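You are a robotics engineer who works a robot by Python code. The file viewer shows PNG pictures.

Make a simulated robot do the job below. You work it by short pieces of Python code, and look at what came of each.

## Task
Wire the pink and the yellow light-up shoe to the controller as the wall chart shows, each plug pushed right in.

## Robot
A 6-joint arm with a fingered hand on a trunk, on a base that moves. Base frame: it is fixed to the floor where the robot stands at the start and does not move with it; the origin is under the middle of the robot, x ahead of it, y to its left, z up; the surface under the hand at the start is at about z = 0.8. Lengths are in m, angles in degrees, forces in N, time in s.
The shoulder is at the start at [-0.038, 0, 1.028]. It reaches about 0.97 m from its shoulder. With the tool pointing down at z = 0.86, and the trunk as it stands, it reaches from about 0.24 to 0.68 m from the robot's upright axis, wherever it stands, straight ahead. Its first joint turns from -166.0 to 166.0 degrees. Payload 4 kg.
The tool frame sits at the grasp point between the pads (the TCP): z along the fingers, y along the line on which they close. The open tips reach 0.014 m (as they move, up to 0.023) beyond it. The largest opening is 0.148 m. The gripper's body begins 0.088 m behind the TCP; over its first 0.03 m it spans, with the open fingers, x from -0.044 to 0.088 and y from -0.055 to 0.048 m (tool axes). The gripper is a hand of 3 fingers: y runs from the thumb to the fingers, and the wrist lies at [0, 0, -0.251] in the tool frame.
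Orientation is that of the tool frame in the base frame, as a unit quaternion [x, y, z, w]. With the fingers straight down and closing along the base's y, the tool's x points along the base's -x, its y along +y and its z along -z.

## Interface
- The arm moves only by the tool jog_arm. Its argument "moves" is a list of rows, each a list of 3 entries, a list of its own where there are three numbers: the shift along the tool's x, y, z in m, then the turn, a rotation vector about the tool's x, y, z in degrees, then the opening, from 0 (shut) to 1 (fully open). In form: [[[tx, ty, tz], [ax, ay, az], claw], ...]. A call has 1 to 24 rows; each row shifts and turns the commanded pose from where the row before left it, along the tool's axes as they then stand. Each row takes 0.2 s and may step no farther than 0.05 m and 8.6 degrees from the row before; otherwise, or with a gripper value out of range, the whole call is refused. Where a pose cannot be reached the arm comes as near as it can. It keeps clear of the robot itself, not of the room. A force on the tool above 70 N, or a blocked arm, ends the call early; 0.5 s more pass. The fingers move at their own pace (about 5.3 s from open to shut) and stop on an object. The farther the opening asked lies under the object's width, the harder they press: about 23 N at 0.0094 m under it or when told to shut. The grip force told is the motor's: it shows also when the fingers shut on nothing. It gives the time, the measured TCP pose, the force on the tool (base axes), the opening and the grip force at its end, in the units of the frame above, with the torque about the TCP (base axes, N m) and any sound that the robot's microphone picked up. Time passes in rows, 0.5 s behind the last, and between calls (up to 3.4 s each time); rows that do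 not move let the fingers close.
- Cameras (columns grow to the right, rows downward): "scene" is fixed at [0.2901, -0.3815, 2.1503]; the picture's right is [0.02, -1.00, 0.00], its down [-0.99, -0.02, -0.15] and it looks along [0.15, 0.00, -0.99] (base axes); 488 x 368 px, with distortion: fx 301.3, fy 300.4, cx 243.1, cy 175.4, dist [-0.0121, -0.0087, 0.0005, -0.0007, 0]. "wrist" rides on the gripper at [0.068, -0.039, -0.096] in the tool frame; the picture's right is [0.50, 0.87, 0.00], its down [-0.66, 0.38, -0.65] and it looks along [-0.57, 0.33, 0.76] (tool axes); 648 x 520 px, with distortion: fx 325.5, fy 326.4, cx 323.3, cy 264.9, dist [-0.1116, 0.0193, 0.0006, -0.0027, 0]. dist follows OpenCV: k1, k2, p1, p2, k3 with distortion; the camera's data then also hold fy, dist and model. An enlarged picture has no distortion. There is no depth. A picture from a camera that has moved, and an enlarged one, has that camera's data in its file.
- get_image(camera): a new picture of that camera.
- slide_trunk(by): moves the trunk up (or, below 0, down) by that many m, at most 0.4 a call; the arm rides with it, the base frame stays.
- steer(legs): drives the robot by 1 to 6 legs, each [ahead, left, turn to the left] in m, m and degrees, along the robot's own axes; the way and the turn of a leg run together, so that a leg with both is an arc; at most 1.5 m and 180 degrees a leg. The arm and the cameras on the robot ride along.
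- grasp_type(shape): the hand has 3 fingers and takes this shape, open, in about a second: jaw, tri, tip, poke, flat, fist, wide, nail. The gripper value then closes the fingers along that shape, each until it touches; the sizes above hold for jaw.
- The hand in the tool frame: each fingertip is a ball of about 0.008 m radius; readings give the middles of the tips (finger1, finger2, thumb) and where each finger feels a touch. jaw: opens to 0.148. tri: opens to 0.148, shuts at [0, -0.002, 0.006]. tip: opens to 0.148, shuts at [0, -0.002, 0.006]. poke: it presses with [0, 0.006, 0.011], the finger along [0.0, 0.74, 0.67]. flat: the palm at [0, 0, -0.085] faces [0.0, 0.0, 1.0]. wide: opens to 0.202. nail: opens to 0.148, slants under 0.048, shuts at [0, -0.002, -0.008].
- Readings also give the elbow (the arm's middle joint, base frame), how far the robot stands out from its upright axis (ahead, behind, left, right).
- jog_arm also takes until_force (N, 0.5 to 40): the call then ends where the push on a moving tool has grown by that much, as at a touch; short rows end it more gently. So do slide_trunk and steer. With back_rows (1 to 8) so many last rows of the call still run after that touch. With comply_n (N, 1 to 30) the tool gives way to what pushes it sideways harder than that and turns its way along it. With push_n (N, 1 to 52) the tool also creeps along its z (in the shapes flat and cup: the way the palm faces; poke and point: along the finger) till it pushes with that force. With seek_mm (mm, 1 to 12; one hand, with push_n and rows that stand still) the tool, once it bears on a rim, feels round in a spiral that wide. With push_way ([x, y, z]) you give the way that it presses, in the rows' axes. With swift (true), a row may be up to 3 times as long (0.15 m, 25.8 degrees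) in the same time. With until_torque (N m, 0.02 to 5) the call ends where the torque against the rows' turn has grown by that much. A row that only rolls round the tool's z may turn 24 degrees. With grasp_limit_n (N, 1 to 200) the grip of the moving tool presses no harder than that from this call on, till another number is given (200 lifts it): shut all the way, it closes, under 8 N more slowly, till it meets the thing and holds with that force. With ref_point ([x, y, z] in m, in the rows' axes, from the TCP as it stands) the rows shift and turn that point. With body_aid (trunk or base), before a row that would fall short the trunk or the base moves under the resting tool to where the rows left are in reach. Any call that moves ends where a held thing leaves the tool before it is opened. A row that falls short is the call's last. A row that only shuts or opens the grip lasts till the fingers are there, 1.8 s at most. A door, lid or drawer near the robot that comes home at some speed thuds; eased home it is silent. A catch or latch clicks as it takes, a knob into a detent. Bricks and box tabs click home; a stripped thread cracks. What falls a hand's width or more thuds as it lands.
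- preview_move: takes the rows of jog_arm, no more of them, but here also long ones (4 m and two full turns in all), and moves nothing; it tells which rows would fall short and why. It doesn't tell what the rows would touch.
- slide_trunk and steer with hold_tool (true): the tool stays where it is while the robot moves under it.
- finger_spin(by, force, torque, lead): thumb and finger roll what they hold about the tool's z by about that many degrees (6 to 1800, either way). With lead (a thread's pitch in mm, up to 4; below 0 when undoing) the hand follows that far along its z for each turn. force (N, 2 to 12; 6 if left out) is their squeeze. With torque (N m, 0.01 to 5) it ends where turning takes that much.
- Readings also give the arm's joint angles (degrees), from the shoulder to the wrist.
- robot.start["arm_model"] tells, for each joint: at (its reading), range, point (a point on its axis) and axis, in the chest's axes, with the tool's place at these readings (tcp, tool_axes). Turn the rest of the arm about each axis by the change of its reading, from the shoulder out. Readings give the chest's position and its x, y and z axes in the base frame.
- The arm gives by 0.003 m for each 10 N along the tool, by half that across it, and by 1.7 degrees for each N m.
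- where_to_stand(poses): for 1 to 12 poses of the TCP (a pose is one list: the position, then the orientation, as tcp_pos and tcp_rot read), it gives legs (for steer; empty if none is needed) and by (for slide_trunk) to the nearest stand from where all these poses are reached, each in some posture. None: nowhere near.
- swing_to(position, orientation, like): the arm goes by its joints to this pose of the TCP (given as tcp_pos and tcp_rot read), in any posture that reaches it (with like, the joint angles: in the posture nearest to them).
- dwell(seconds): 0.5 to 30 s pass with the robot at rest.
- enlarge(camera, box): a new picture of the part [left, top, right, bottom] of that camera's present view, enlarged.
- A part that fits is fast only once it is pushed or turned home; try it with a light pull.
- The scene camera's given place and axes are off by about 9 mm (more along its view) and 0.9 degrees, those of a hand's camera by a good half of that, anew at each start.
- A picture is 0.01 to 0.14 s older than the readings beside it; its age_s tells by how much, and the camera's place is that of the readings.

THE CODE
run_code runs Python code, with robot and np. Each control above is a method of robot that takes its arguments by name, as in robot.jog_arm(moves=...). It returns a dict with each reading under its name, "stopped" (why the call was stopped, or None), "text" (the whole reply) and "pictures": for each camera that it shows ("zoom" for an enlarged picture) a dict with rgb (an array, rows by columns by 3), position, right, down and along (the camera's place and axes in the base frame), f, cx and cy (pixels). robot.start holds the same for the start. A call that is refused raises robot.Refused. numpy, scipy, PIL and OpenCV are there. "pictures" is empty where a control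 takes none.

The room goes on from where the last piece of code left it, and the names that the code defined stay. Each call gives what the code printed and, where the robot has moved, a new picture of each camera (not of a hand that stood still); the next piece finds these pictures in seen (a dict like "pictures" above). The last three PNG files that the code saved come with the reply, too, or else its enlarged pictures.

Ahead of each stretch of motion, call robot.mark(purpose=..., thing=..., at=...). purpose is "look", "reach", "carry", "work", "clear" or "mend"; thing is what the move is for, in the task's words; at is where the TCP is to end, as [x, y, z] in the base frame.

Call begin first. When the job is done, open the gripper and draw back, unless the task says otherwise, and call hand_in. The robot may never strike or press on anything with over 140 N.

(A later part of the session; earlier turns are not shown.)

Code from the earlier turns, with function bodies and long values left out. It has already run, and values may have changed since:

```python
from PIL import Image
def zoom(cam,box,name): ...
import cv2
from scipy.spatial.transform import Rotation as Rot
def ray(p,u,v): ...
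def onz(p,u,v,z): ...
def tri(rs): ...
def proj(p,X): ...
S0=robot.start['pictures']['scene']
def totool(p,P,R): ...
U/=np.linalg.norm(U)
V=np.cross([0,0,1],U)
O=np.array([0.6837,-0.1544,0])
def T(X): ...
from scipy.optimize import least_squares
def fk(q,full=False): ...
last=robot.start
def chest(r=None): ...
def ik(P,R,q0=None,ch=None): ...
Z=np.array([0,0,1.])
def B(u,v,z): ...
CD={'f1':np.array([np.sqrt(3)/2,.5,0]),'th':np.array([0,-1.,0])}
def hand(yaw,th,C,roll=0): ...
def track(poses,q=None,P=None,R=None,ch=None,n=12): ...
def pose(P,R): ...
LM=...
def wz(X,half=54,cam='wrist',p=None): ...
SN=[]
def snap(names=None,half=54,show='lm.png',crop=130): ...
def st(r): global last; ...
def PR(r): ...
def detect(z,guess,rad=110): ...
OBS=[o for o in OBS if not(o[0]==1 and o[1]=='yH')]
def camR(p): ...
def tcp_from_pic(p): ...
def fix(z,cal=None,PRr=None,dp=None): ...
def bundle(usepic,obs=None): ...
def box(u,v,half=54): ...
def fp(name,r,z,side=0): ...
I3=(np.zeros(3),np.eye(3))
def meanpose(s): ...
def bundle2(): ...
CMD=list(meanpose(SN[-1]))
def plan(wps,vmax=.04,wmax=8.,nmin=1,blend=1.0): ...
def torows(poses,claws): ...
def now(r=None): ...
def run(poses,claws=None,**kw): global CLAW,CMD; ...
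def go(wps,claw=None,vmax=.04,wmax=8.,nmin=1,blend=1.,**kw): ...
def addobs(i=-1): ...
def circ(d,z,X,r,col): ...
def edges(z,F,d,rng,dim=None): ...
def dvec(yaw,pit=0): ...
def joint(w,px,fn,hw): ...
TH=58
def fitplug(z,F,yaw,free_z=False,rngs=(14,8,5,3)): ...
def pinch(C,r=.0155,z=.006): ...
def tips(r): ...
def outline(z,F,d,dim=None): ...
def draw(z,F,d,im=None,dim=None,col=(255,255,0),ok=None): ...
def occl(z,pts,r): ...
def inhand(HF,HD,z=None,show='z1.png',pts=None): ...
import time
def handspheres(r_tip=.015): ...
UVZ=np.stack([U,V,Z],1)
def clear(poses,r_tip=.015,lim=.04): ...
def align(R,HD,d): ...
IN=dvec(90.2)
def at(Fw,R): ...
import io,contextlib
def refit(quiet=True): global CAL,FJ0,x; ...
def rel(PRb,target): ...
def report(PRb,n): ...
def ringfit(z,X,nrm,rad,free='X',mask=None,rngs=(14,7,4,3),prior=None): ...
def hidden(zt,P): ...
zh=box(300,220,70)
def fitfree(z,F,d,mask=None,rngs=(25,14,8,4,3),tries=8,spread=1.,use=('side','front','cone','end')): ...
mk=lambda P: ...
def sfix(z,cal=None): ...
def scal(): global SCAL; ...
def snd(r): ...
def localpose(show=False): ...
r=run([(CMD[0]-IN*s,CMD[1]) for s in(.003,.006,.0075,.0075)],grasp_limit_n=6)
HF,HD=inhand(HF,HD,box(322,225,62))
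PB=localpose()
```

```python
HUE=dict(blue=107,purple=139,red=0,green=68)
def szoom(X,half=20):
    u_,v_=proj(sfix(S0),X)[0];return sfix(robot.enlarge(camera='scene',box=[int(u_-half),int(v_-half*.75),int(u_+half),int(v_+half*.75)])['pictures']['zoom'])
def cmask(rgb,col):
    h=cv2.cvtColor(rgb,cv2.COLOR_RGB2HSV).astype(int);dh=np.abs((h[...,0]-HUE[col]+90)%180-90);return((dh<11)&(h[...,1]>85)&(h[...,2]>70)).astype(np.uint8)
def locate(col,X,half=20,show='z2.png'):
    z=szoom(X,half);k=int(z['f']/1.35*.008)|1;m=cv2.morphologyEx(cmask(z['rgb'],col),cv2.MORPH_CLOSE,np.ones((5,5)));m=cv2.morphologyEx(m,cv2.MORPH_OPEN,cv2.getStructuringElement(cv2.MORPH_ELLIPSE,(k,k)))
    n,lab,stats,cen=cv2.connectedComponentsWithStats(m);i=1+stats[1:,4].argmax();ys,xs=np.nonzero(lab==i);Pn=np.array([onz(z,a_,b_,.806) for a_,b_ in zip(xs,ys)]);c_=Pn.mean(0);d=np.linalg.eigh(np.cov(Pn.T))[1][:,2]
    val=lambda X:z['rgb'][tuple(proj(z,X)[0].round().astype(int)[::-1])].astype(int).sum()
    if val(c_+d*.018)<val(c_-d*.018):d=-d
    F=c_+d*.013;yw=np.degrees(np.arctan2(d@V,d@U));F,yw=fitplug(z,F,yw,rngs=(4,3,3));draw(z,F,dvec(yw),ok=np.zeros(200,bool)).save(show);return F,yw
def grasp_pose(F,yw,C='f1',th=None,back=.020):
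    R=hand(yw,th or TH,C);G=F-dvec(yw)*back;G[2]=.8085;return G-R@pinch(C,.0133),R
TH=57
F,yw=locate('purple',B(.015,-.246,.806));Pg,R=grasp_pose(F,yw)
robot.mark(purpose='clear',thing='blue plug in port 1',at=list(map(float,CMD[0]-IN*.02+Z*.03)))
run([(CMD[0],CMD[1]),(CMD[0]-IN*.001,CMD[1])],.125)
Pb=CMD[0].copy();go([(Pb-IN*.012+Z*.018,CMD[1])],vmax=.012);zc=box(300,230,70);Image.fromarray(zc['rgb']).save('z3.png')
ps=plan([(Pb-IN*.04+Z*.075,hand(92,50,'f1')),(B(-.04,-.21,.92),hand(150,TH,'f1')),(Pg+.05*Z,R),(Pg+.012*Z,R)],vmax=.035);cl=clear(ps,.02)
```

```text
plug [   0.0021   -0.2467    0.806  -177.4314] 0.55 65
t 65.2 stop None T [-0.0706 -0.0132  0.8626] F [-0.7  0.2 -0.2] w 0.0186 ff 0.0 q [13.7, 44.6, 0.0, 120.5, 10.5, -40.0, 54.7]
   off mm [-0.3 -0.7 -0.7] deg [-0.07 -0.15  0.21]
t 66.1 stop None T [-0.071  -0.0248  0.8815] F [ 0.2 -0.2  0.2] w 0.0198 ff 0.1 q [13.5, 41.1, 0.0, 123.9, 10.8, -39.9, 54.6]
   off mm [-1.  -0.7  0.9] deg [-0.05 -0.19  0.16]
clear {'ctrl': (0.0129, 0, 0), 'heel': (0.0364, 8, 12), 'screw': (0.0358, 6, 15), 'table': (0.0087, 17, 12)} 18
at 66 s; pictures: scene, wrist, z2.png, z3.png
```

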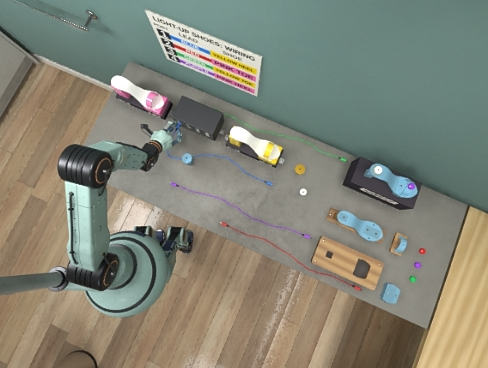

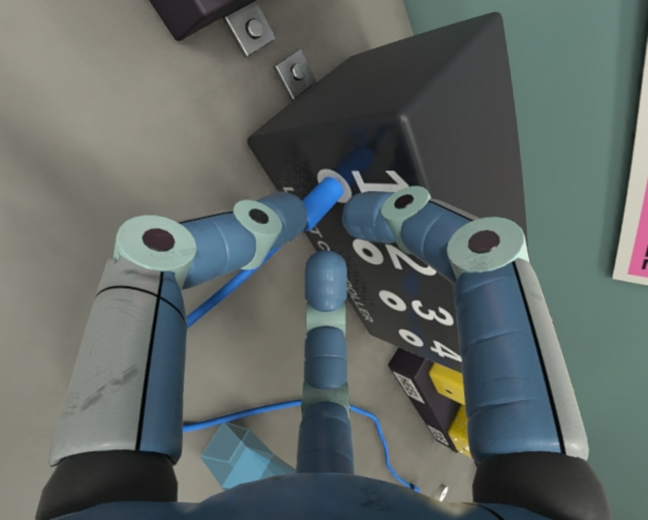

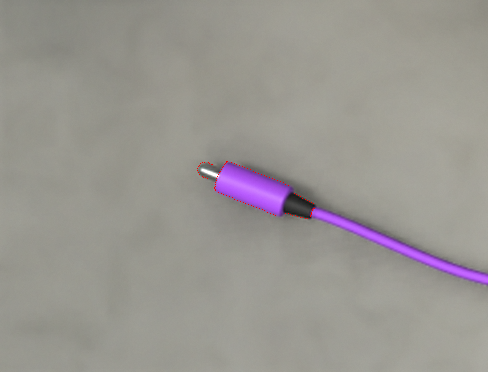

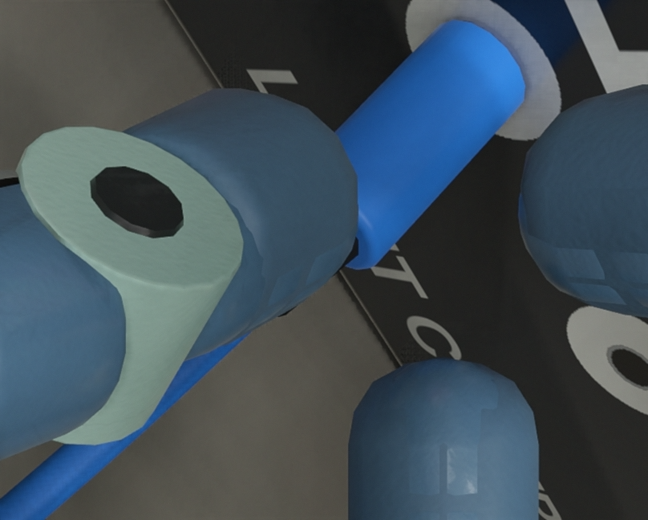

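```python
robot.mark(purpose='reach',thing='left plug of the purple lead',at=list(map(float,Pg)))
r=run(ps,.155)
def refine(F,yw,show='z1.png'):
    PB=now();z=wz(F-dvec(yw)*.013,p=fix(robot.get_image(camera='wrist')['pictures']['wrist'],PRr=PB));zt=fix(z,PRr=I3);zw=fix(z,PRr=PB);mk=lambda P:occl(zt,(P-PB[0])@PB[1],last);best=None;rs=np.random.RandomState(1)
    for tr in range(10):
        y=np.array([*T(F)[:2],.8056,yw])+(rs.randn(4)*[.0015,.0015,0,2] if tr else 0)
        for rng in(25,14,8,6,4,3):
            e,n,ok,K=edges(zw,B(*y[:3]),dvec(y[3]),rng);ok&=(K!='pin')&(K!='tip')&~mk(outline(zw,B(*y[:3]),dvec(y[3]))[0])
            s=least_squares(lambda y:np.r_[((proj(zw,outline(zw,B(*y[:3]),dvec(y[3]))[0])-e)*n).sum(1)[ok],np.full(8,(y[2]-.8056)/.002*(rng/3)**2)],y,x_scale=[1e-3]*3+[1],loss='soft_l1' if rng>5 else 'cauchy',f_scale=rng/5,max_nfev=15);y=s.x
        sc=np.exp(-s.fun[:-8]**2/.5).sum()
        if best is None or sc>best[0]:best=(sc,y,ok)
    sc,y,ok=best;print('refined',y.round(4),'score',round(sc,1),'of',ok.sum());draw(zw,B(*y[:3]),dvec(y[3]),ok=ok).save(show);return B(*y[:3]),y[3],PB
F,yw,PB=refine(F,yw)
def nominal(th,C='f1',back=.020):
    Pg,R=grasp_pose(B(0,0,.8057),90,C,th,back);return R.T@(B(0,0,.8057)-Pg),R.T@V
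for n in('p2','p3','p4'):
  for th in(57,50,44):
    hf,hd=nominal(th);row=[]
    for roll in(-50,-35,-20,0,20,35,50):
        R=hand(90,th,'f1',roll)
        with contextlib.redirect_stdout(io.StringIO()):cl=clear([(LM[n]-IN*s-R@hf,R) for s in(0,.008,.016)],.0133)
        row.append(round(1000*min(cl['heel'][0],cl['screw'][0])))
    print(n,th,row)
print(T(hand(90,50,'f1',20)@-Z+O))
```

```text
t 70.0 stop None T [ 0.0247 -0.246   0.8287] F [ 0.  -0.1 -0.2] w 0.0229 ff 0.0 q [54.9, 57.6, 0.0, 109.5, -126.4, -66.7, 65.5]
   off mm [1.7 0.8 0.4] deg [0.1  0.35 0.05]
refined [   0.0037   -0.2449    0.8051 -177.1413] score 49.1 of 56
p2 57 [27, 19, 9, 1, -11, -11, -11]
p2 50 [33, 25, 17, 7, -4, -8, -8]
p2 44 [38, 30, 23, 13, 4, -7, -7]
p3 57 [1, -2, -6, -4, -7, -7, -7]
p3 50 [12, 10, -1, -4, -4, -6, -6]
p3 44 [22, 19, 8, -2, -3, 0, 2]
p4 57 [-11, -11, -11, -7, 7, 12, 16]
p4 50 [-7, -7, -7, 0, 15, 19, 23]
p4 44 [-7, -7, -2, 6, 22, 25, 28]
[ 0.2198 -0.766   0.604 ]
at 70 s; pictures: scene, wrist, z1.png
```

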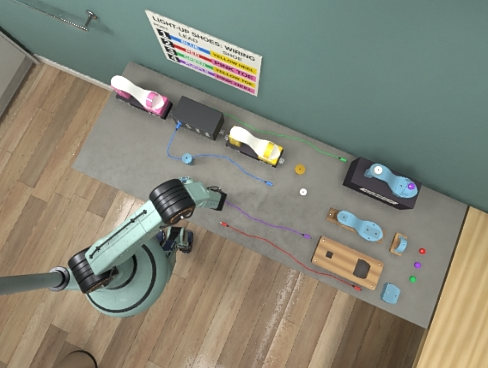

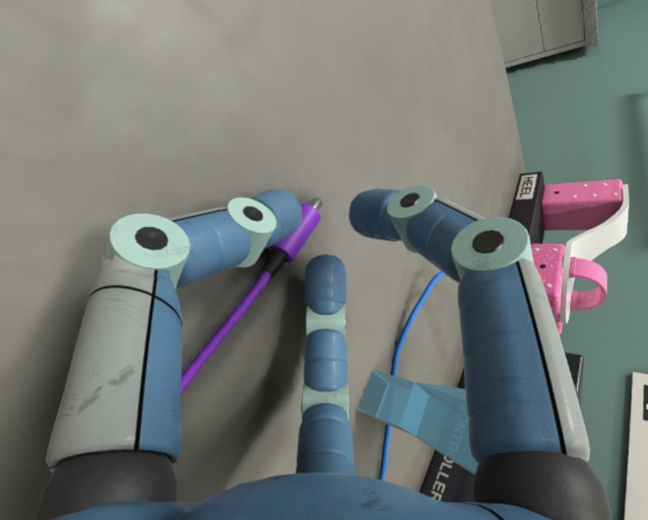

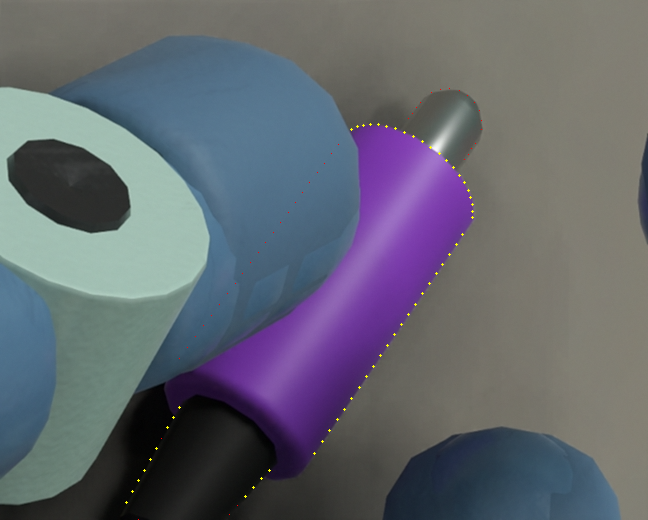

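```python
def pick(F,yw,PB,C='f1',th=None,claw=.045,lim=8,back=.020):
    Pg,R=rel(PB,grasp_pose(F,yw,C,th,back));h0=CMD[0][2]-Pg[2]
    r=run([(Pg+h*Z,R) for h in [h0*.6,h0*.35]+list(np.arange(.002,-.0051,-.0015))],.11,until_force=3)
    dn=list(map(float,CMD[1].T@-Z));P0,R0=CMD
    r=run([(P0,R0)]*2+[(P0-.0005*Z,R0)]+[(P0-.001*Z,R0)]*3,[.11]*2+[claw]*4,push_n=4,push_way=dn,grasp_limit_n=lim);tips(r);print(r['fingertips'])
    P,R_=now();return R_.T@(F-P),R_.T@dvec(yw)
def offs(C='f1'):
    t=np.array(last['fingertips']);ab=[1,2] if C=='f1' else [0,1];ci=0 if C=='f1' else 2
    up=CD[C]-(CD[C]@HD)*HD;up/=np.linalg.norm(up)
    print('   pinch above axis mm',round((t[ab].mean(0)-HF)@up*1000,1),'behind front',round((HF-t[ab].mean(0))@HD*1000,1),'| top finger above',round((t[ci]-HF)@up*1000,1),'behind',round((HF-t[ci])@HD*1000,1),'beta',round(np.degrees(np.arctan2(HD@CD[C],HD[2])),1))
HF,HD=pick(F,yw,PB);offs()
robot.mark(purpose='carry',thing='purple plug to the pink heel',at=list(map(float,at(LM['pH'],hand(90,TH,'f1'))[0])))
r=go([(CMD[0]+.025*Z-.006*U,CMD[1])],vmax=.008);tips(r);print(r['fingertips'])
HF,HD=inhand(HF,HD);offs()
```

```text
t 71.8 stop stopped in row 6: the force on the tool changed by as much as was asked; the commanded pose now lies on the row's line, as far along as the tool got T [ 0.0235 -0.2437  0.8164] F [1.1 0.5 3.5] w 0.0145 ff 2.4 q [54.5, 59.1, 0.0, 108.6, -126.0, -65.7, 65.4]
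   off mm [0.1 0.6 4.3] deg [ 0.01  0.01 -0.2 ]
t 73.5 stop None T [ 0.0236 -0.2443  0.816 ] F [-0.5 -1.2  4.6] w 0.0127 ff 8.2 q [54.5, 59.2, 0.0, 108.4, -126.1, -65.7, 65.5]
   off mm [-0.1 -0.5 -0.4] deg [-0.08  0.02  0.  ]
   tips [array([ 0.0194, -0.2446,  0.8185]), array([ 0.0219, -0.234 ,  0.8101]), array([ 0.0234, -0.2548,  0.8088])]
   touch [(array([ 0.0168, -0.2441,  0.8121]), array([-3.8, -1.4,  5.7])), (array([ 0.0228, -0.2391,  0.808 ]), array([ 0.7, -5.5,  0.6])), (array([ 0.0225, -0.2505,  0.8055]), array([-4.2,  2.6,  2.4]))]
[[0.0038, 0.0024, 0.0019], [-0.009, 0.0071, 0.004], [0.0002, -0.0116, 0.0043]]
   pinch above axis mm 4.3 behind front 19.0 | top finger above 13.4 behind 15.7 beta 33.3
t 75.0 stop None T [ 0.0181 -0.2443  0.8407] F [ 0.4  0.3 -0.1] w 0.0108 ff 4.3 q [54.1, 55.4, 0.0, 111.1, -126.0, -66.2, 66.4]
   off mm [ 0.4  0.6 -0.5] deg [ 0.1  -0.1   0.02]
   tips [array([ 0.0104, -0.2433,  0.8435]), array([ 0.0169, -0.2331,  0.8318]), array([ 0.0171, -0.2563,  0.8309])]
   touch [None, (array([ 0.0164, -0.2394,  0.829 ]), array([ 1.5, -6.4,  2.2])), (array([ 0.0175, -0.25  ,  0.8302]), array([-3.9,  4.9, -0.2]))]
[[0.0053, 0.0043, 0.0044], [-0.0114, 0.0061, 0.0051], [-0.0001, -0.0141, 0.0063]]
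in hand: score 29.1 of 49 med 0.32 shift mm [-1.6 -0.6  4.3] turn [-0.7  2.2] F [0.0001 0.0015 0.0262] d [0.4997 0.2973 0.8136]
   pinch above axis mm 5.6 behind front 21.2 | top finger above 17.5 behind 14.3 beta 35.5
at 75 s; pictures: scene, wrist, z1.png
```

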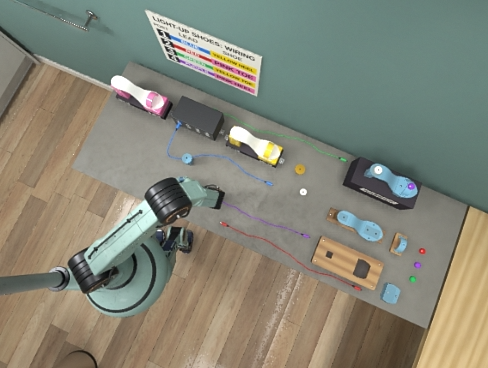

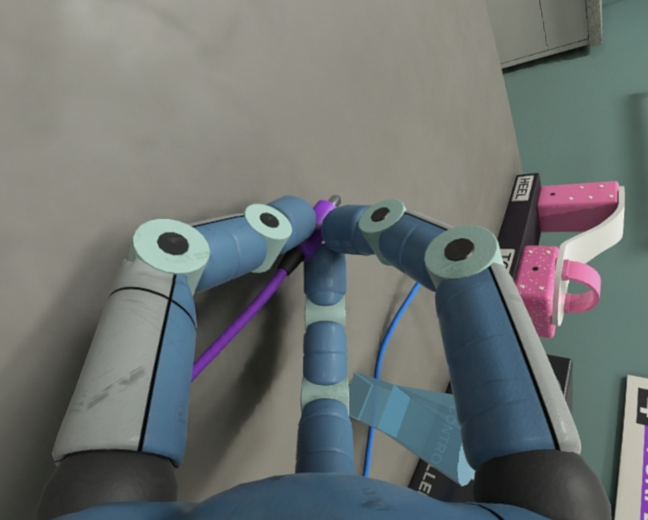

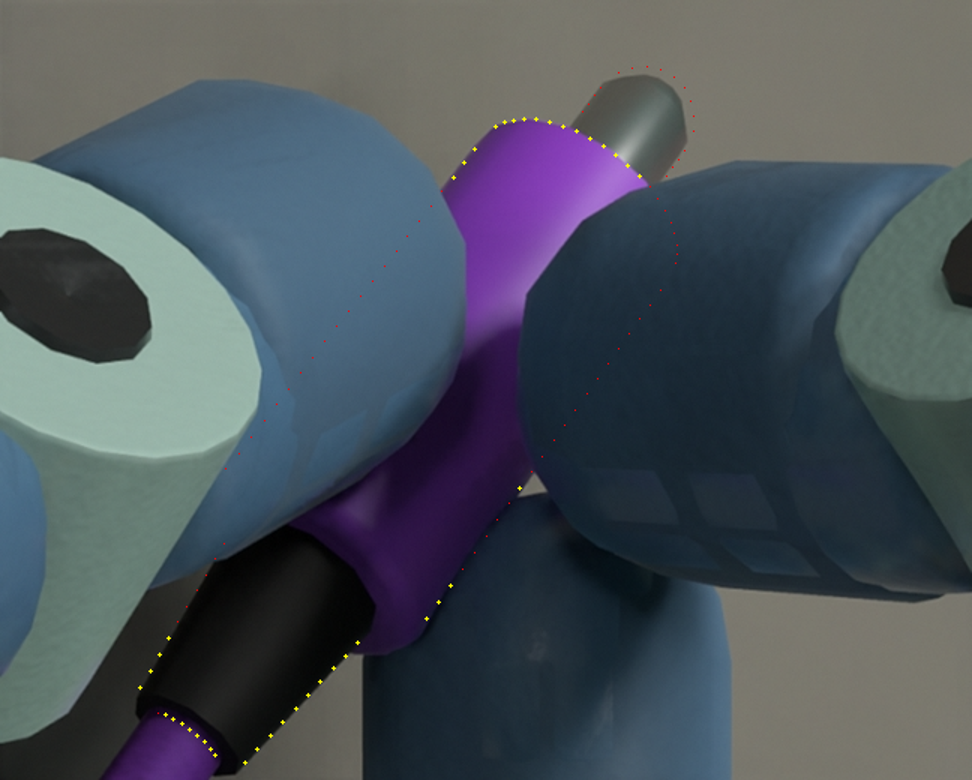

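```python
def inhand(HF,HD,z=None,show='z1.png',tries=12):
    z=fix(z or box(320,228,60),PRr=I3);HF0,HD0=HF,HD;best=None;rs=np.random.RandomState(0)
    for stage,(nt,sp_,rngs) in enumerate(((tries,1,(20,12,7,5,3)),(8,.4,(8,6,6,4,3)),(5,.2,(6,4,4,3)))):
        a1=np.cross(HD,Z);a1/=np.linalg.norm(a1);a2=np.cross(HD,a1)
        def get(y,HF=HF,HD=HD):
            dd=HD+a1*y[3]+a2*y[4];dd/=np.linalg.norm(dd);return HF-HD*.02+y[:3]+dd*.02,dd
        view=HF-z['position'];view/=np.linalg.norm(view)
        for tr in range(nt):
            y=np.zeros(5)
            if tr:y=rs.randn(5)*[.0007,.0007,.0007,.09,.09]*sp_;y[:3]+=view*rs.randn()*.0015
            for rng in rngs:
                e,n,ok,K=edges(z,*get(y),rng);vis=~occl(z,outline(z,*get(y))[0],last)
                if rng>8:vis&=(K!='pin')&(K!='tip')
                ok&=vis
                s=least_squares(lambda y:np.r_[((proj(z,outline(z,*get(y))[0])-e)*n).sum(1)[ok],y[:3]/.004*(rng/3)**2],y,x_scale=[1e-3]*3+[.05]*2,loss='soft_l1' if rng>5 else 'cauchy',f_scale=rng/5,max_nfev=8);y=s.x
            res=s.fun[:-3];sc=np.exp(-res**2/.5).sum()
            if best is None or sc>best[0]:best=(sc,get(y),ok,np.median(abs(res)),vis.sum())
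        HF,HD=best[1]
    sc,_,ok,m,nv=best;print('in hand: score',round(sc,1),'of',nv,'med',round(m,2),'shift mm',((HF-HD*.02-HF0+HD0*.02)*1000).round(1),'turn',np.degrees(np.arccos(min(1,HD@HD0))).round(1),'F',HF,'d',HD)
    if show:draw(z,HF,HD,ok=ok).resize((972,780)).save(show)
    return HF,HD
t0=time.time();HF,HD=inhand(HF,HD);offs();print(time.time()-t0)
```

```text
in hand: score 42.2 of 64 med 0.24 shift mm [ 0.9 -0.2 -0.6] turn 3.9 F [-0.0002  0.0013  0.0262] d [0.4407 0.3014 0.8456]
   pinch above axis mm 4.7 behind front 21.4 | top finger above 16.9 behind 15.1 beta 32.2
4.863479375839233
at 75 s; pictures: z1.png
```

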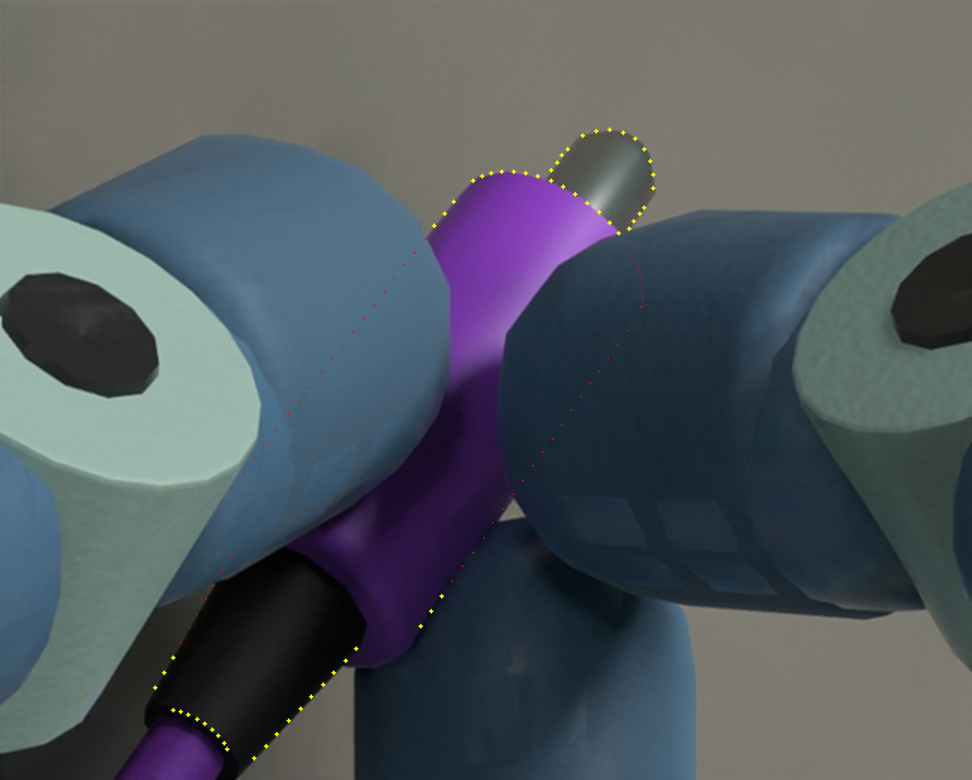

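```python
Ri=align(hand(90,TH,'f1'),HD,IN)
ps=plan([at(B(-.25,-.225,.86),hand(165,TH,'f1')),at(B(-.36,-.10,.86),hand(105,TH,'f1')),at(LM['pH']-IN*.019,Ri)],vmax=.03,wmax=7,blend=1.3)
cl=clear(ps)
r=run(ps);tips(r);HF,HD=inhand(HF,HD);offs();snap();addobs();PB=refit(False);report(PB,'pH')
```

```text
clear {'pbase': (0.0211, 24, 9), 'pheel': (0.0155, 24, 0), 'table': (0.023, 0, 12)} 25
t 80.3 stop None T [-0.3673 -0.0242  0.8693] F [-0.2 -0.4 -0.9] w 0.0115 ff 3.4 q [-19.6, 53.6, 0.0, 99.1, 52.9, -43.9, 38.3]
   off mm [ 0.2 -0.3  0.1] deg [0.05 0.26 0.18]
t 80.7 stop None T [-0.3668 -0.0188  0.869 ] F [-0.1 -0.  -0.2] w 0.0119 ff 3.9 q [-19.6, 54.1, 0.0, 97.7, 54.3, -43.8, 36.7]
   off mm [ 0.  -0.2  0.7] deg [ 0.21 -0.21  0.36]
   tips [array([-0.3685, -0.0121,  0.8743]), array([-0.356 , -0.0167,  0.8625]), array([-0.3793, -0.0184,  0.8612])]
   touch [None, (array([-0.3615, -0.0172,  0.8599]), array([ 0.8, -5.9,  1.2])), (array([-0.3736, -0.0184,  0.8589]), array([-4.6,  3.8,  1. ]))]
in hand: score 38.5 of 65 med 0.32 shift mm [ 0.3  0.  -0.9] turn 5.8 F [0.0017 0.0002 0.0248] d [0.5184 0.2433 0.8198]
   pinch above axis mm 5.0 behind front 20.8 | top finger above 17.2 behind 14.7 beta 34.8
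19 pT [ 0.8 -0.6] [2.2 6.9]
19 pH [2.7 7.7] [4.5 6.6]
px rms 0.2 finger [ 6.  1.  3. -4. -8. -0. -8.  0.  1.  2. -3.  2. -1. -1. -1.  0. -1. -1.  4.  0.  2.  1.  6.  8. -4. -6.  5. -6.] 
cal [-1.839   0.7851 -2.6624] [-0.3034 -0.2932 -0.0117] sd [0.3946 0.2598 0.6058] [0.0597 0.05   0.06  ]
p1 [-0.0703  0.0107  0.855 ] [0.4 0.3 0.4]
p2 [-0.0242  0.0109  0.8551] [0.4 0.3 0.4]
p3 [0.0217 0.0111 0.855 ] [0.4 0.4 0.4]
p4 [0.0677 0.0113 0.855 ] [0.4 0.4 0.4]
yH [0.1926 0.0258 0.8551] [0.5 0.5 0.5]
yT [0.3525 0.0123 0.8554] [0.9 0.9 1.1]
pT [-0.2074  0.01    0.8553] [0.5 0.4 0.6]
pH [-0.3671  0.0229  0.8556] [0.6 0.5 0.5]
[ 0.0786 -0.016   0.0086  0.0664 -0.0481  0.0095  0.0401 -0.009   0.0087  0.0521 -0.042   0.0098]

pin tip - socket mm [ -3.5 -10.    2.8] yaw 95.7 pitch 2.8
at 81 s; pictures: scene, wrist, z1.png, lm.png
```

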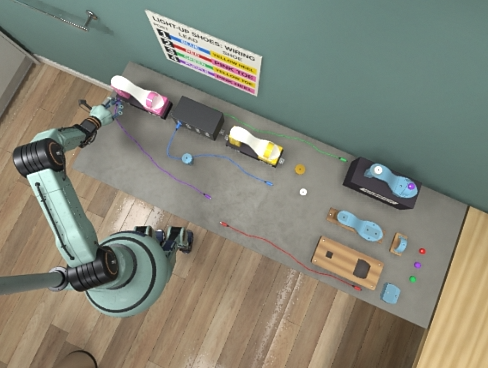

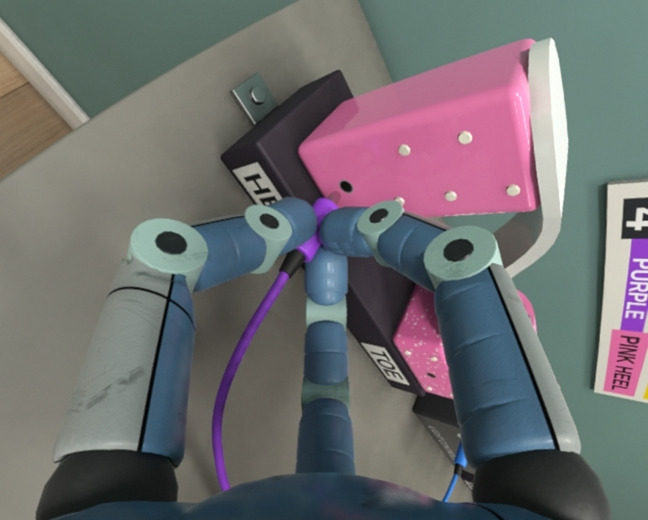

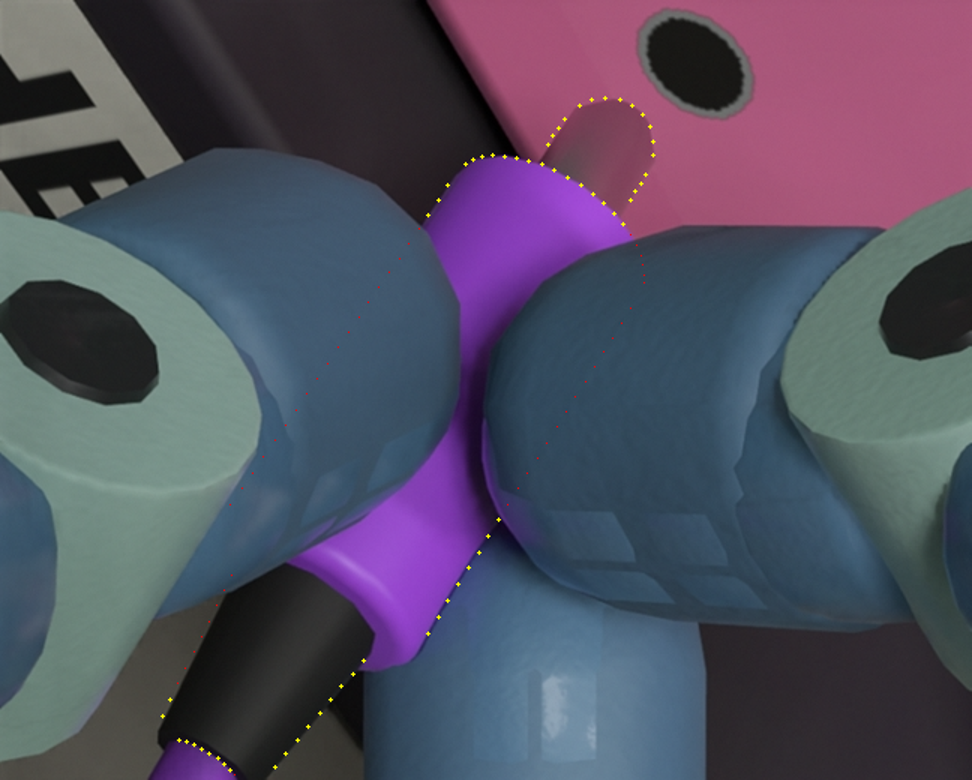

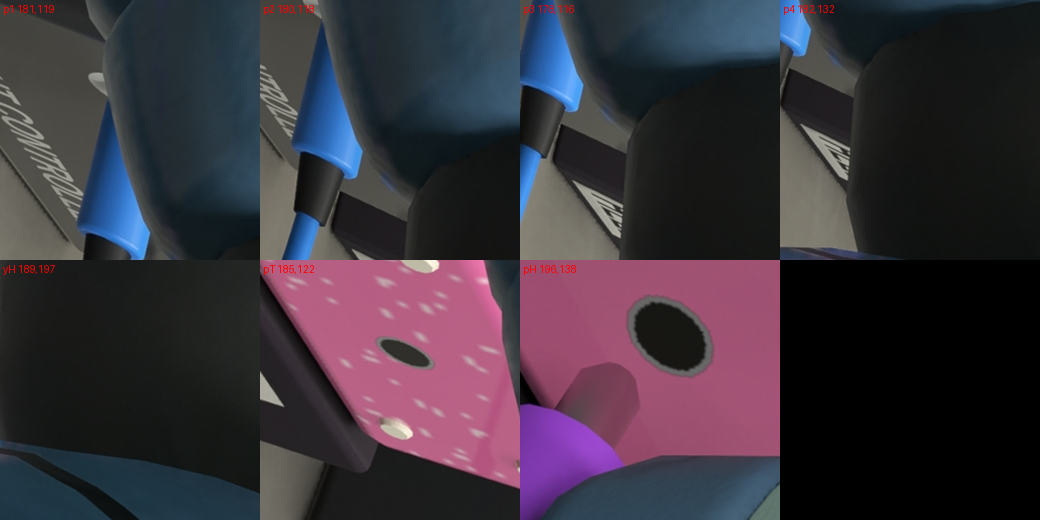

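```python
def look(n,show='z1.png'):
    global HF,HD,PB
    HF,HD=inhand(HF,HD,show=show,tries=6);offs(CC);PB=localpose();report(PB,n)
CC='f1'
robot.mark(purpose='work',thing='push the purple plug into the pink heel',at=list(map(float,at(LM['pH'],CMD[1])[0])))
Ri=align(PB[1],HD,IN)
r=go([rel(PB,at(LM['pH']-IN*.0135,Ri))],vmax=.005,wmax=3);look('pH')
Ri=align(PB[1],HD,IN);P0_,R0_=rel(PB,at(LM['pH'],Ri))
r=run([(P0_-IN*s,R0_) for s in(.0115,.009,.007,.006)],until_force=3);look('pH');tips(r)
```

```text
t 81.9 stop None T [-0.367  -0.0119  0.8696] F [-1.2  0.3 -0.1] w 0.0119 ff 3.6 q [-20.0, 54.6, 0.0, 93.3, 66.2, -41.4, 29.0]
   off mm [ 0.3 -1.1  1.5] deg [0.09 0.03 0.44]
in hand: score 40.8 of 65 med 0.28 shift mm [ 0.  -0.  -0.1] turn 0.3 F [0.0018 0.0001 0.0246] d [0.5229 0.2425 0.8172]
   pinch above axis mm 5.0 behind front 20.8 | top finger above 17.1 behind 14.5 beta 35.1
pin tip - socket mm [ 0.4 -4.4  0. ] yaw 90.5 pitch 0.1
t 83.2 stop None T [-0.368  -0.0044  0.8689] F [-0.2 -1.7  0. ] w 0.0119 ff 3.9 q [-19.7, 55.2, 0.0, 91.6, 67.6, -40.9, 27.3]
   off mm [-0.5 -1.4  0.7] deg [0.17 0.06 0.25]
in hand: score 41.2 of 64 med 0.24 shift mm [ 0.7 -0.7 -1.5] turn 4.5 F [ 0.001  -0.0003  0.0239] d [0.4541 0.2581 0.8527]
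   pinch above axis mm 3.9 behind front 20.4 | top finger above 16.5 behind 14.5 beta 31.5
pin tip - socket mm [-0.2  1.6 -0.6] yaw 87.2 pitch -3.5
   tips [array([-0.3683,  0.0017,  0.8727]), array([-0.3573, -0.0057,  0.861 ]), array([-0.3797, -0.0042,  0.86  ])]
   touch [None, (array([-0.3637, -0.0056,  0.8589]), array([ 1.6, -6.5,  1. ])), (array([-0.3743, -0.0045,  0.8586]), array([-3.7,  4.2,  0.8]))]
at 83 s; pictures: scene, wrist, z1.png
```

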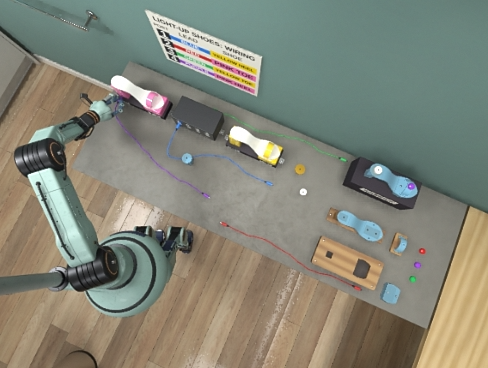

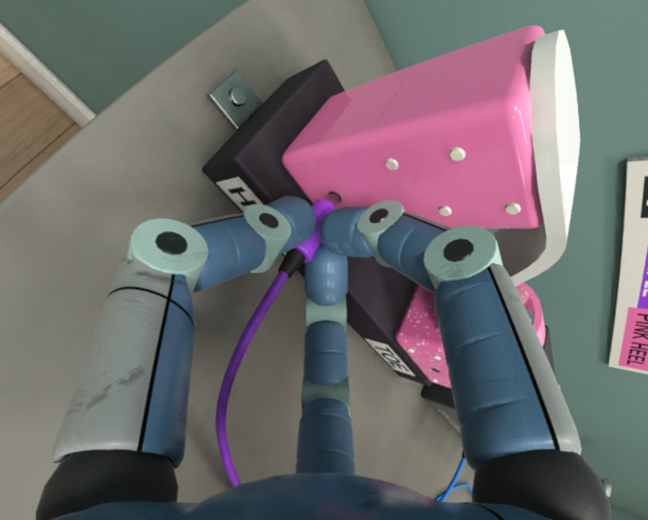

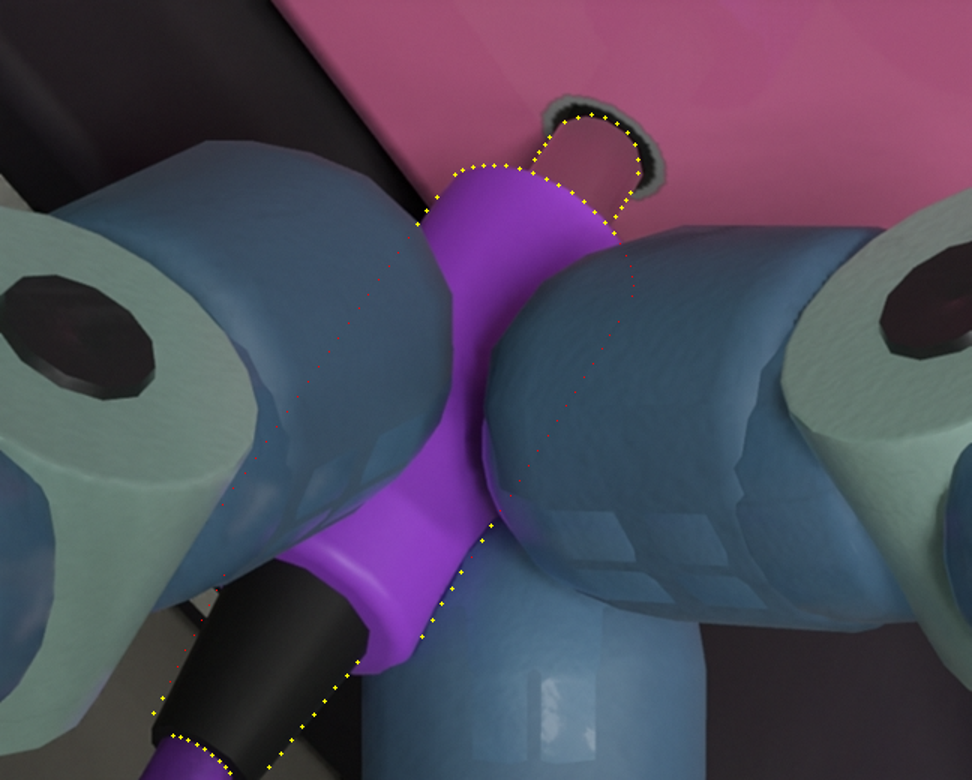

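```python
r=run([(CMD[0]+Z*.0004,CMD[1])]*3,.02,grasp_limit_n=14);look('pH');tips(r);print(r['fingertips'])
```

```text
t 83.9 stop None T [-0.3681 -0.0043  0.869 ] F [-0.5 -1.1  0. ] w 0.0122 ff 6.5 q [-19.7, 55.2, 0.0, 91.6, 67.6, -41.0, 27.3]
   off mm [-0.6 -1.2  0.3] deg [0.22 0.05 0.23]
in hand: score 41.8 of 63 med 0.24 shift mm [-1.4  0.7  1.8] turn 2.2 F [0.0003 0.0003 0.0254] d [0.4868 0.2474 0.8378]
   pinch above axis mm 5.6 behind front 21.3 | top finger above 15.6 behind 18.4 beta 33.1
pin tip - socket mm [ 0.3  2.9 -1.4] yaw 88.7 pitch -1.9
   tips [array([-0.3677, -0.0015,  0.8705]), array([-0.3573, -0.0055,  0.8611]), array([-0.3798, -0.004 ,  0.8601])]
   touch [None, (array([-0.3631, -0.0047,  0.8592]), array([ 1.8, -5.7,  1.5])), (array([-0.3736, -0.0036,  0.8586]), array([-3.8,  4.9,  1.4]))]
[[0.0028, 0.0021, 0.0014], [-0.0109, 0.0064, 0.004], [-0.0002, -0.0134, 0.0049]]
at 84 s; pictures: scene, wrist, z1.png
```

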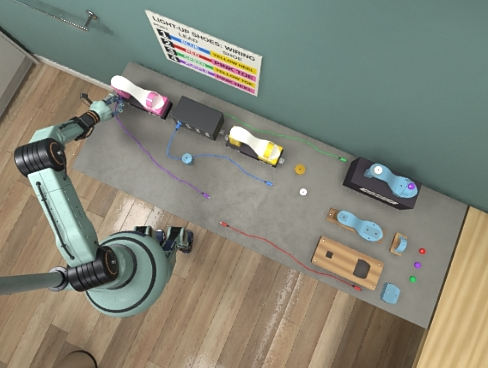

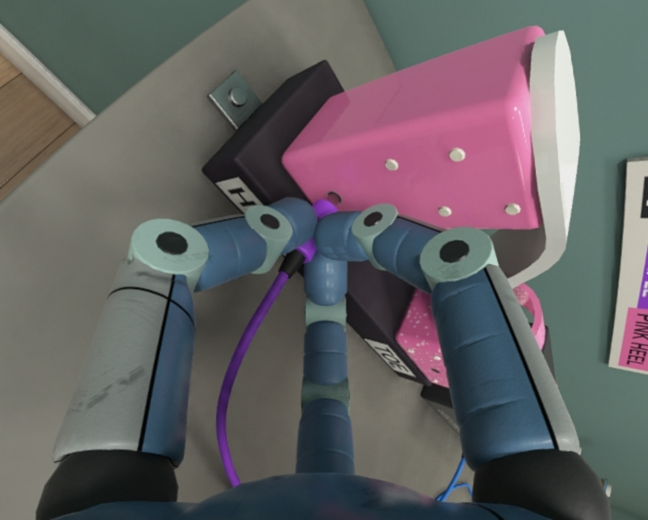

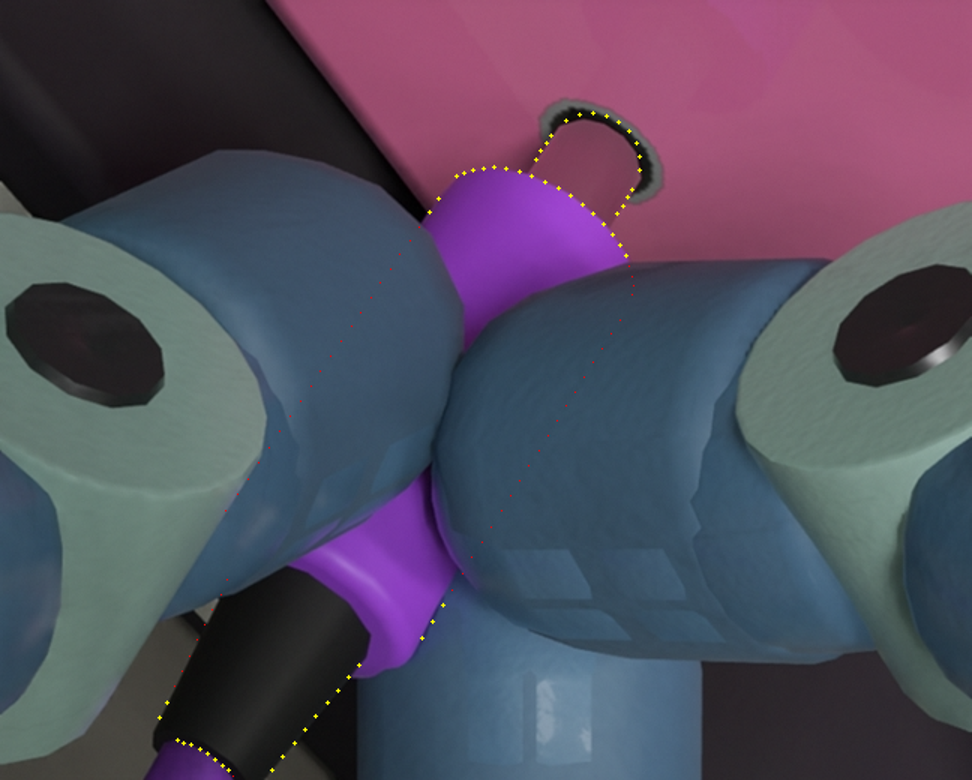

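```python
for k in range(2):
    r=run([(CMD[0]+IN*.002+Z*.0003,CMD[1])]*2);snd(r);look('pH');tips(r)
    if r['stopped']:break
```

```text
t 84.8 stop None T [-0.3683 -0.0021  0.8712] F [-0.2 -3.7  0.5] w 0.0106 ff 14.4 q [-19.5, 55.2, 0.0, 91.2, 67.9, -40.7, 26.7]
   off mm [-0.3 -1.   2.3] deg [ 0.15 -0.01  0.31]
in hand: score 32.4 of 55 med 0.3 shift mm [ 2.9 -1.6 -5.4] turn 7.0 F [ 0.001  -0.0011  0.021 ] d [0.3771 0.2593 0.8891]
   pinch above axis mm 2.6 behind front 16.6 | top finger above 9.1 behind 17.3 beta 27.2
pin tip - socket mm [-1.   1.2  1.2] yaw 85.0 pitch -7.9
   tips [array([-0.3683, -0.001 ,  0.8704]), array([-0.3577, -0.0015,  0.8642]), array([-0.3778, -0.001 ,  0.8635])]
   touch [None, (array([-0.3627, -0.0029,  0.8623]), array([ 0.3, -5.5, -0.3])), (array([-0.3731, -0.0015,  0.8616]), array([-3.8,  3.2,  0.9]))]
t 85.7 stop None T [-0.3687 -0.0005  0.8689] F [-0.6 -0.3  1. ] w 0.0094 ff 0.1 q [-19.4, 55.3, 0.0, 90.8, 68.0, -40.6, 26.5]
   off mm [-0.5 -0.7  1.1] deg [0.21 0.01 0.25]
in hand: score 11.9 of 51 med 0.35 shift mm [0.4 0.  0.4] turn 2.5 F [ 0.0006 -0.0011  0.0217] d [0.3362 0.26   0.9052]
   pinch above axis mm 3.5 behind front 18.0 | top finger above 9.0 behind 18.1 beta 25.0
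pin tip - socket mm [-0.4  4.1  0. ] yaw 83.7 pitch -10.0
   tips [array([-0.3684,  0.0013,  0.8695]), array([-0.3597,  0.0003,  0.8645]), array([-0.3769,  0.0006,  0.8636])]
at 86 s; pictures: scene, wrist, z1.png
```

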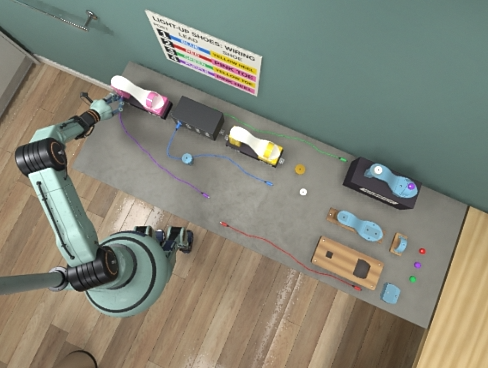

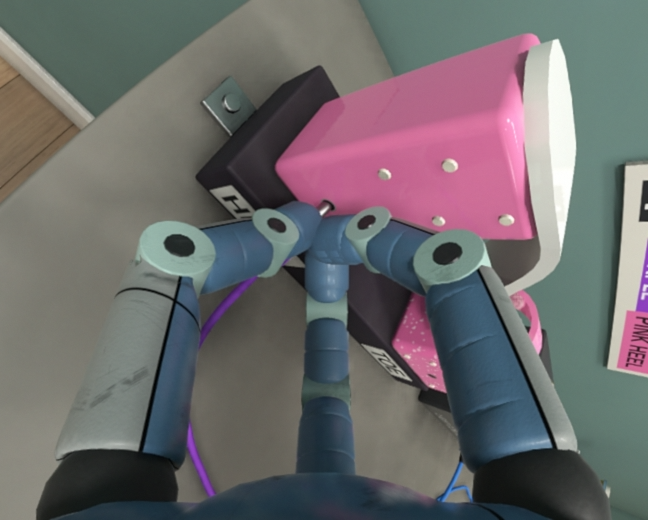

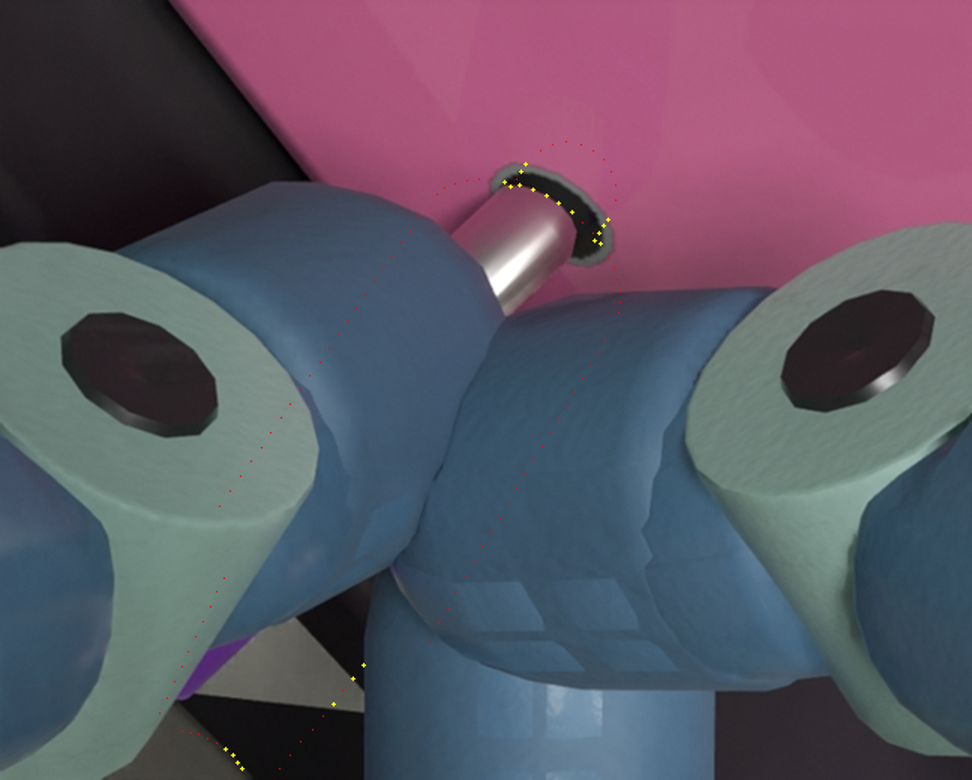

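```python
robot.mark(purpose='mend',thing='purple plug resting in the pink heel',at=list(map(float,CMD[0]-IN*.008-Z*.018)))
r=go([(CMD[0]-IN*.007,CMD[1])],claw=.22,nmin=6,grasp_limit_n=5);tips(r)
PB=localpose()
def hanging(n,yaw=90,pit=22):
    global zh
    zh=box(295,222,70);zw=fix(zh,PRr=PB);zt=fix(zh,PRr=I3);mk=lambda P:occl(zt,(P-PB[0])@PB[1],last);res=[]
    for dy,dp in((0,0),(-15,0),(15,0),(0,12),(0,-10),(-15,12),(15,12)):
        d0=dvec(yaw+dy,pit+dp)
        with contextlib.redirect_stdout(io.StringIO()) as o_:
            F_,d_,ok=fitfree(zw,LM[n]-IN*.001-Z*.001-d0*.007,d0,mask=mk,tries=3);F_,d_,ok=fitfree(zw,F_,d_,mask=mk,rngs=(12,8,8,6,6,4,3),spread=.5,tries=3)
        res.append((float(o_.getvalue().strip().split('\n')[-1].split()[1]),F_,d_))
    _,F_,d_=max(res,key=lambda t:t[0]);F_,d_,ok=fitfree(zw,F_,d_,mask=mk,rngs=(8,6,6,4,3),spread=.3)
    print('pin ball centre',((F_+d_*.00695-LM[n])@UVZ*1000).round(1));draw(zw,F_,d_,ok=ok).resize((972,780)).save('z1.png')
    draw(szoom(F_-d_*.012),F_,d_,ok=np.zeros(200,bool)).save('z2.png');return F_,d_
Fh,dh=hanging('pH')
```

```text
t 88.0 stop None T [-0.3684 -0.0064  0.8694] F [-1.   1.   0.2] w 0.0319 ff 0.2 q [-19.8, 55.0, 0.0, 91.9, 67.5, -41.2, 27.6]
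   off mm [-0.7 -0.2  0.4] deg [0.3  0.11 0.25]
   tips [array([-0.3678,  0.0117,  0.8857]), array([-0.3476, -0.0095,  0.8553]), array([-0.3888, -0.007 ,  0.8559])]
score 63.5 of 82 med 0.28 F [-0.3666  0.0168  0.8505] yaw 94.0 pitch 30.4
pin ball centre [ 0.  -0.1 -1.6]
at 88 s; pictures: scene, wrist, z1.png, z2.png
```

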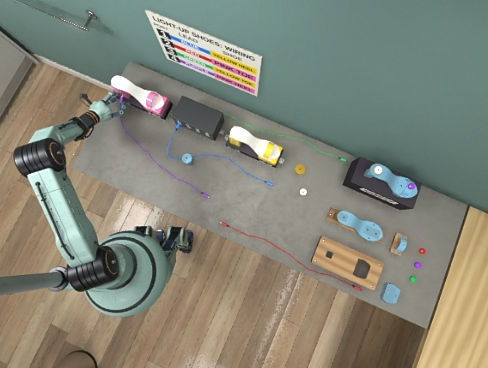

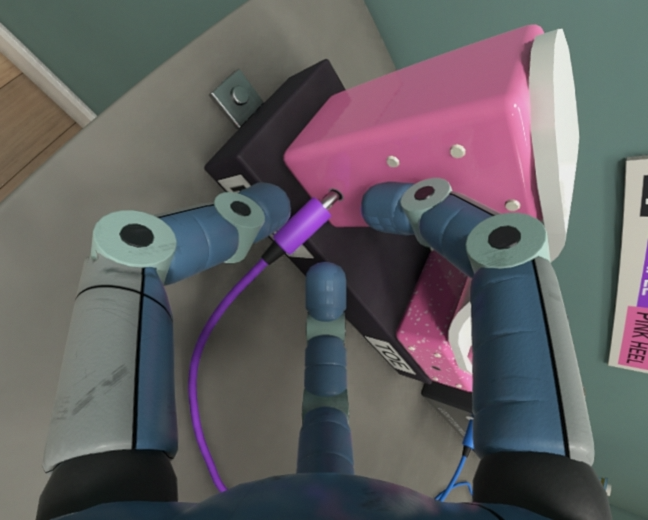

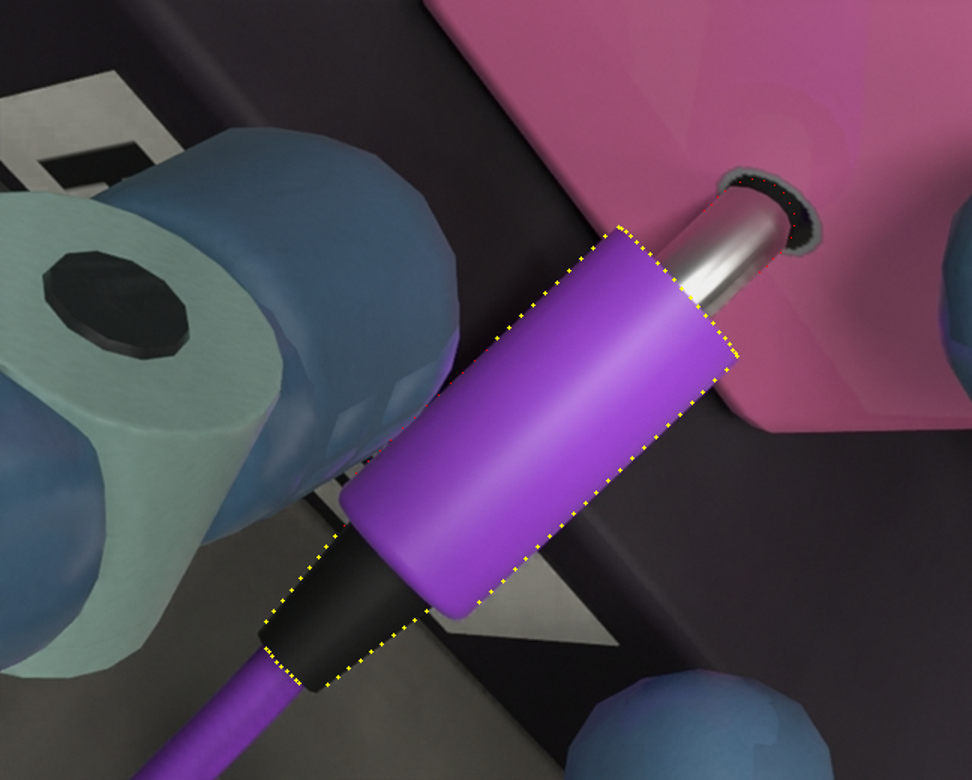

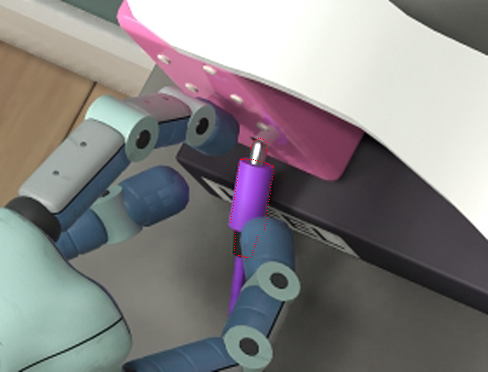

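```python
def onv(p,u,v,vv):
    o,d=ray(p,u,v);return o+d*(vv-T(o)[1])/(d@V)
zw=fix(zh,PRr=PB)
zb_=[T(onv(zw,430/1.5,10/1.5,.0229)),T(onv(zw,722/1.5,398/1.5,.0229))];print(zb_)
for px in((600,520),(780,700),(200,60)):print(T(onz(zw,px[0]/1.5,px[1]/1.5,zb_[0][2]-.001)))
R=hand(92,77,'f1');tp=-CD['f1']*.003+Z*.006;Pq=Fh-dh*.018-R@tp
for r_ in(.02,.013):print([T(Pq+R@fp(fn,r_,.006)) for fn in('f1','f2','th')])
```

```text
[array([-0.3877,  0.0229,  0.839 ]), array([-0.3505,  0.0229,  0.8391])]
[-0.3531  0.0083  0.838 ]
[-0.3288  0.0104  0.838 ]
[-0.397   0.0074  0.838 ]
[array([-0.3657,  0.0065,  0.8638]), array([-0.3482,  0.0004,  0.8346]), array([-0.3828, -0.0008,  0.8346])]
[array([-0.3657,  0.0049,  0.857 ]), array([-0.3543,  0.0009,  0.838 ]), array([-0.3768,  0.0002,  0.838 ])]
at 88 s; pictures: none, as the robot has not moved
```

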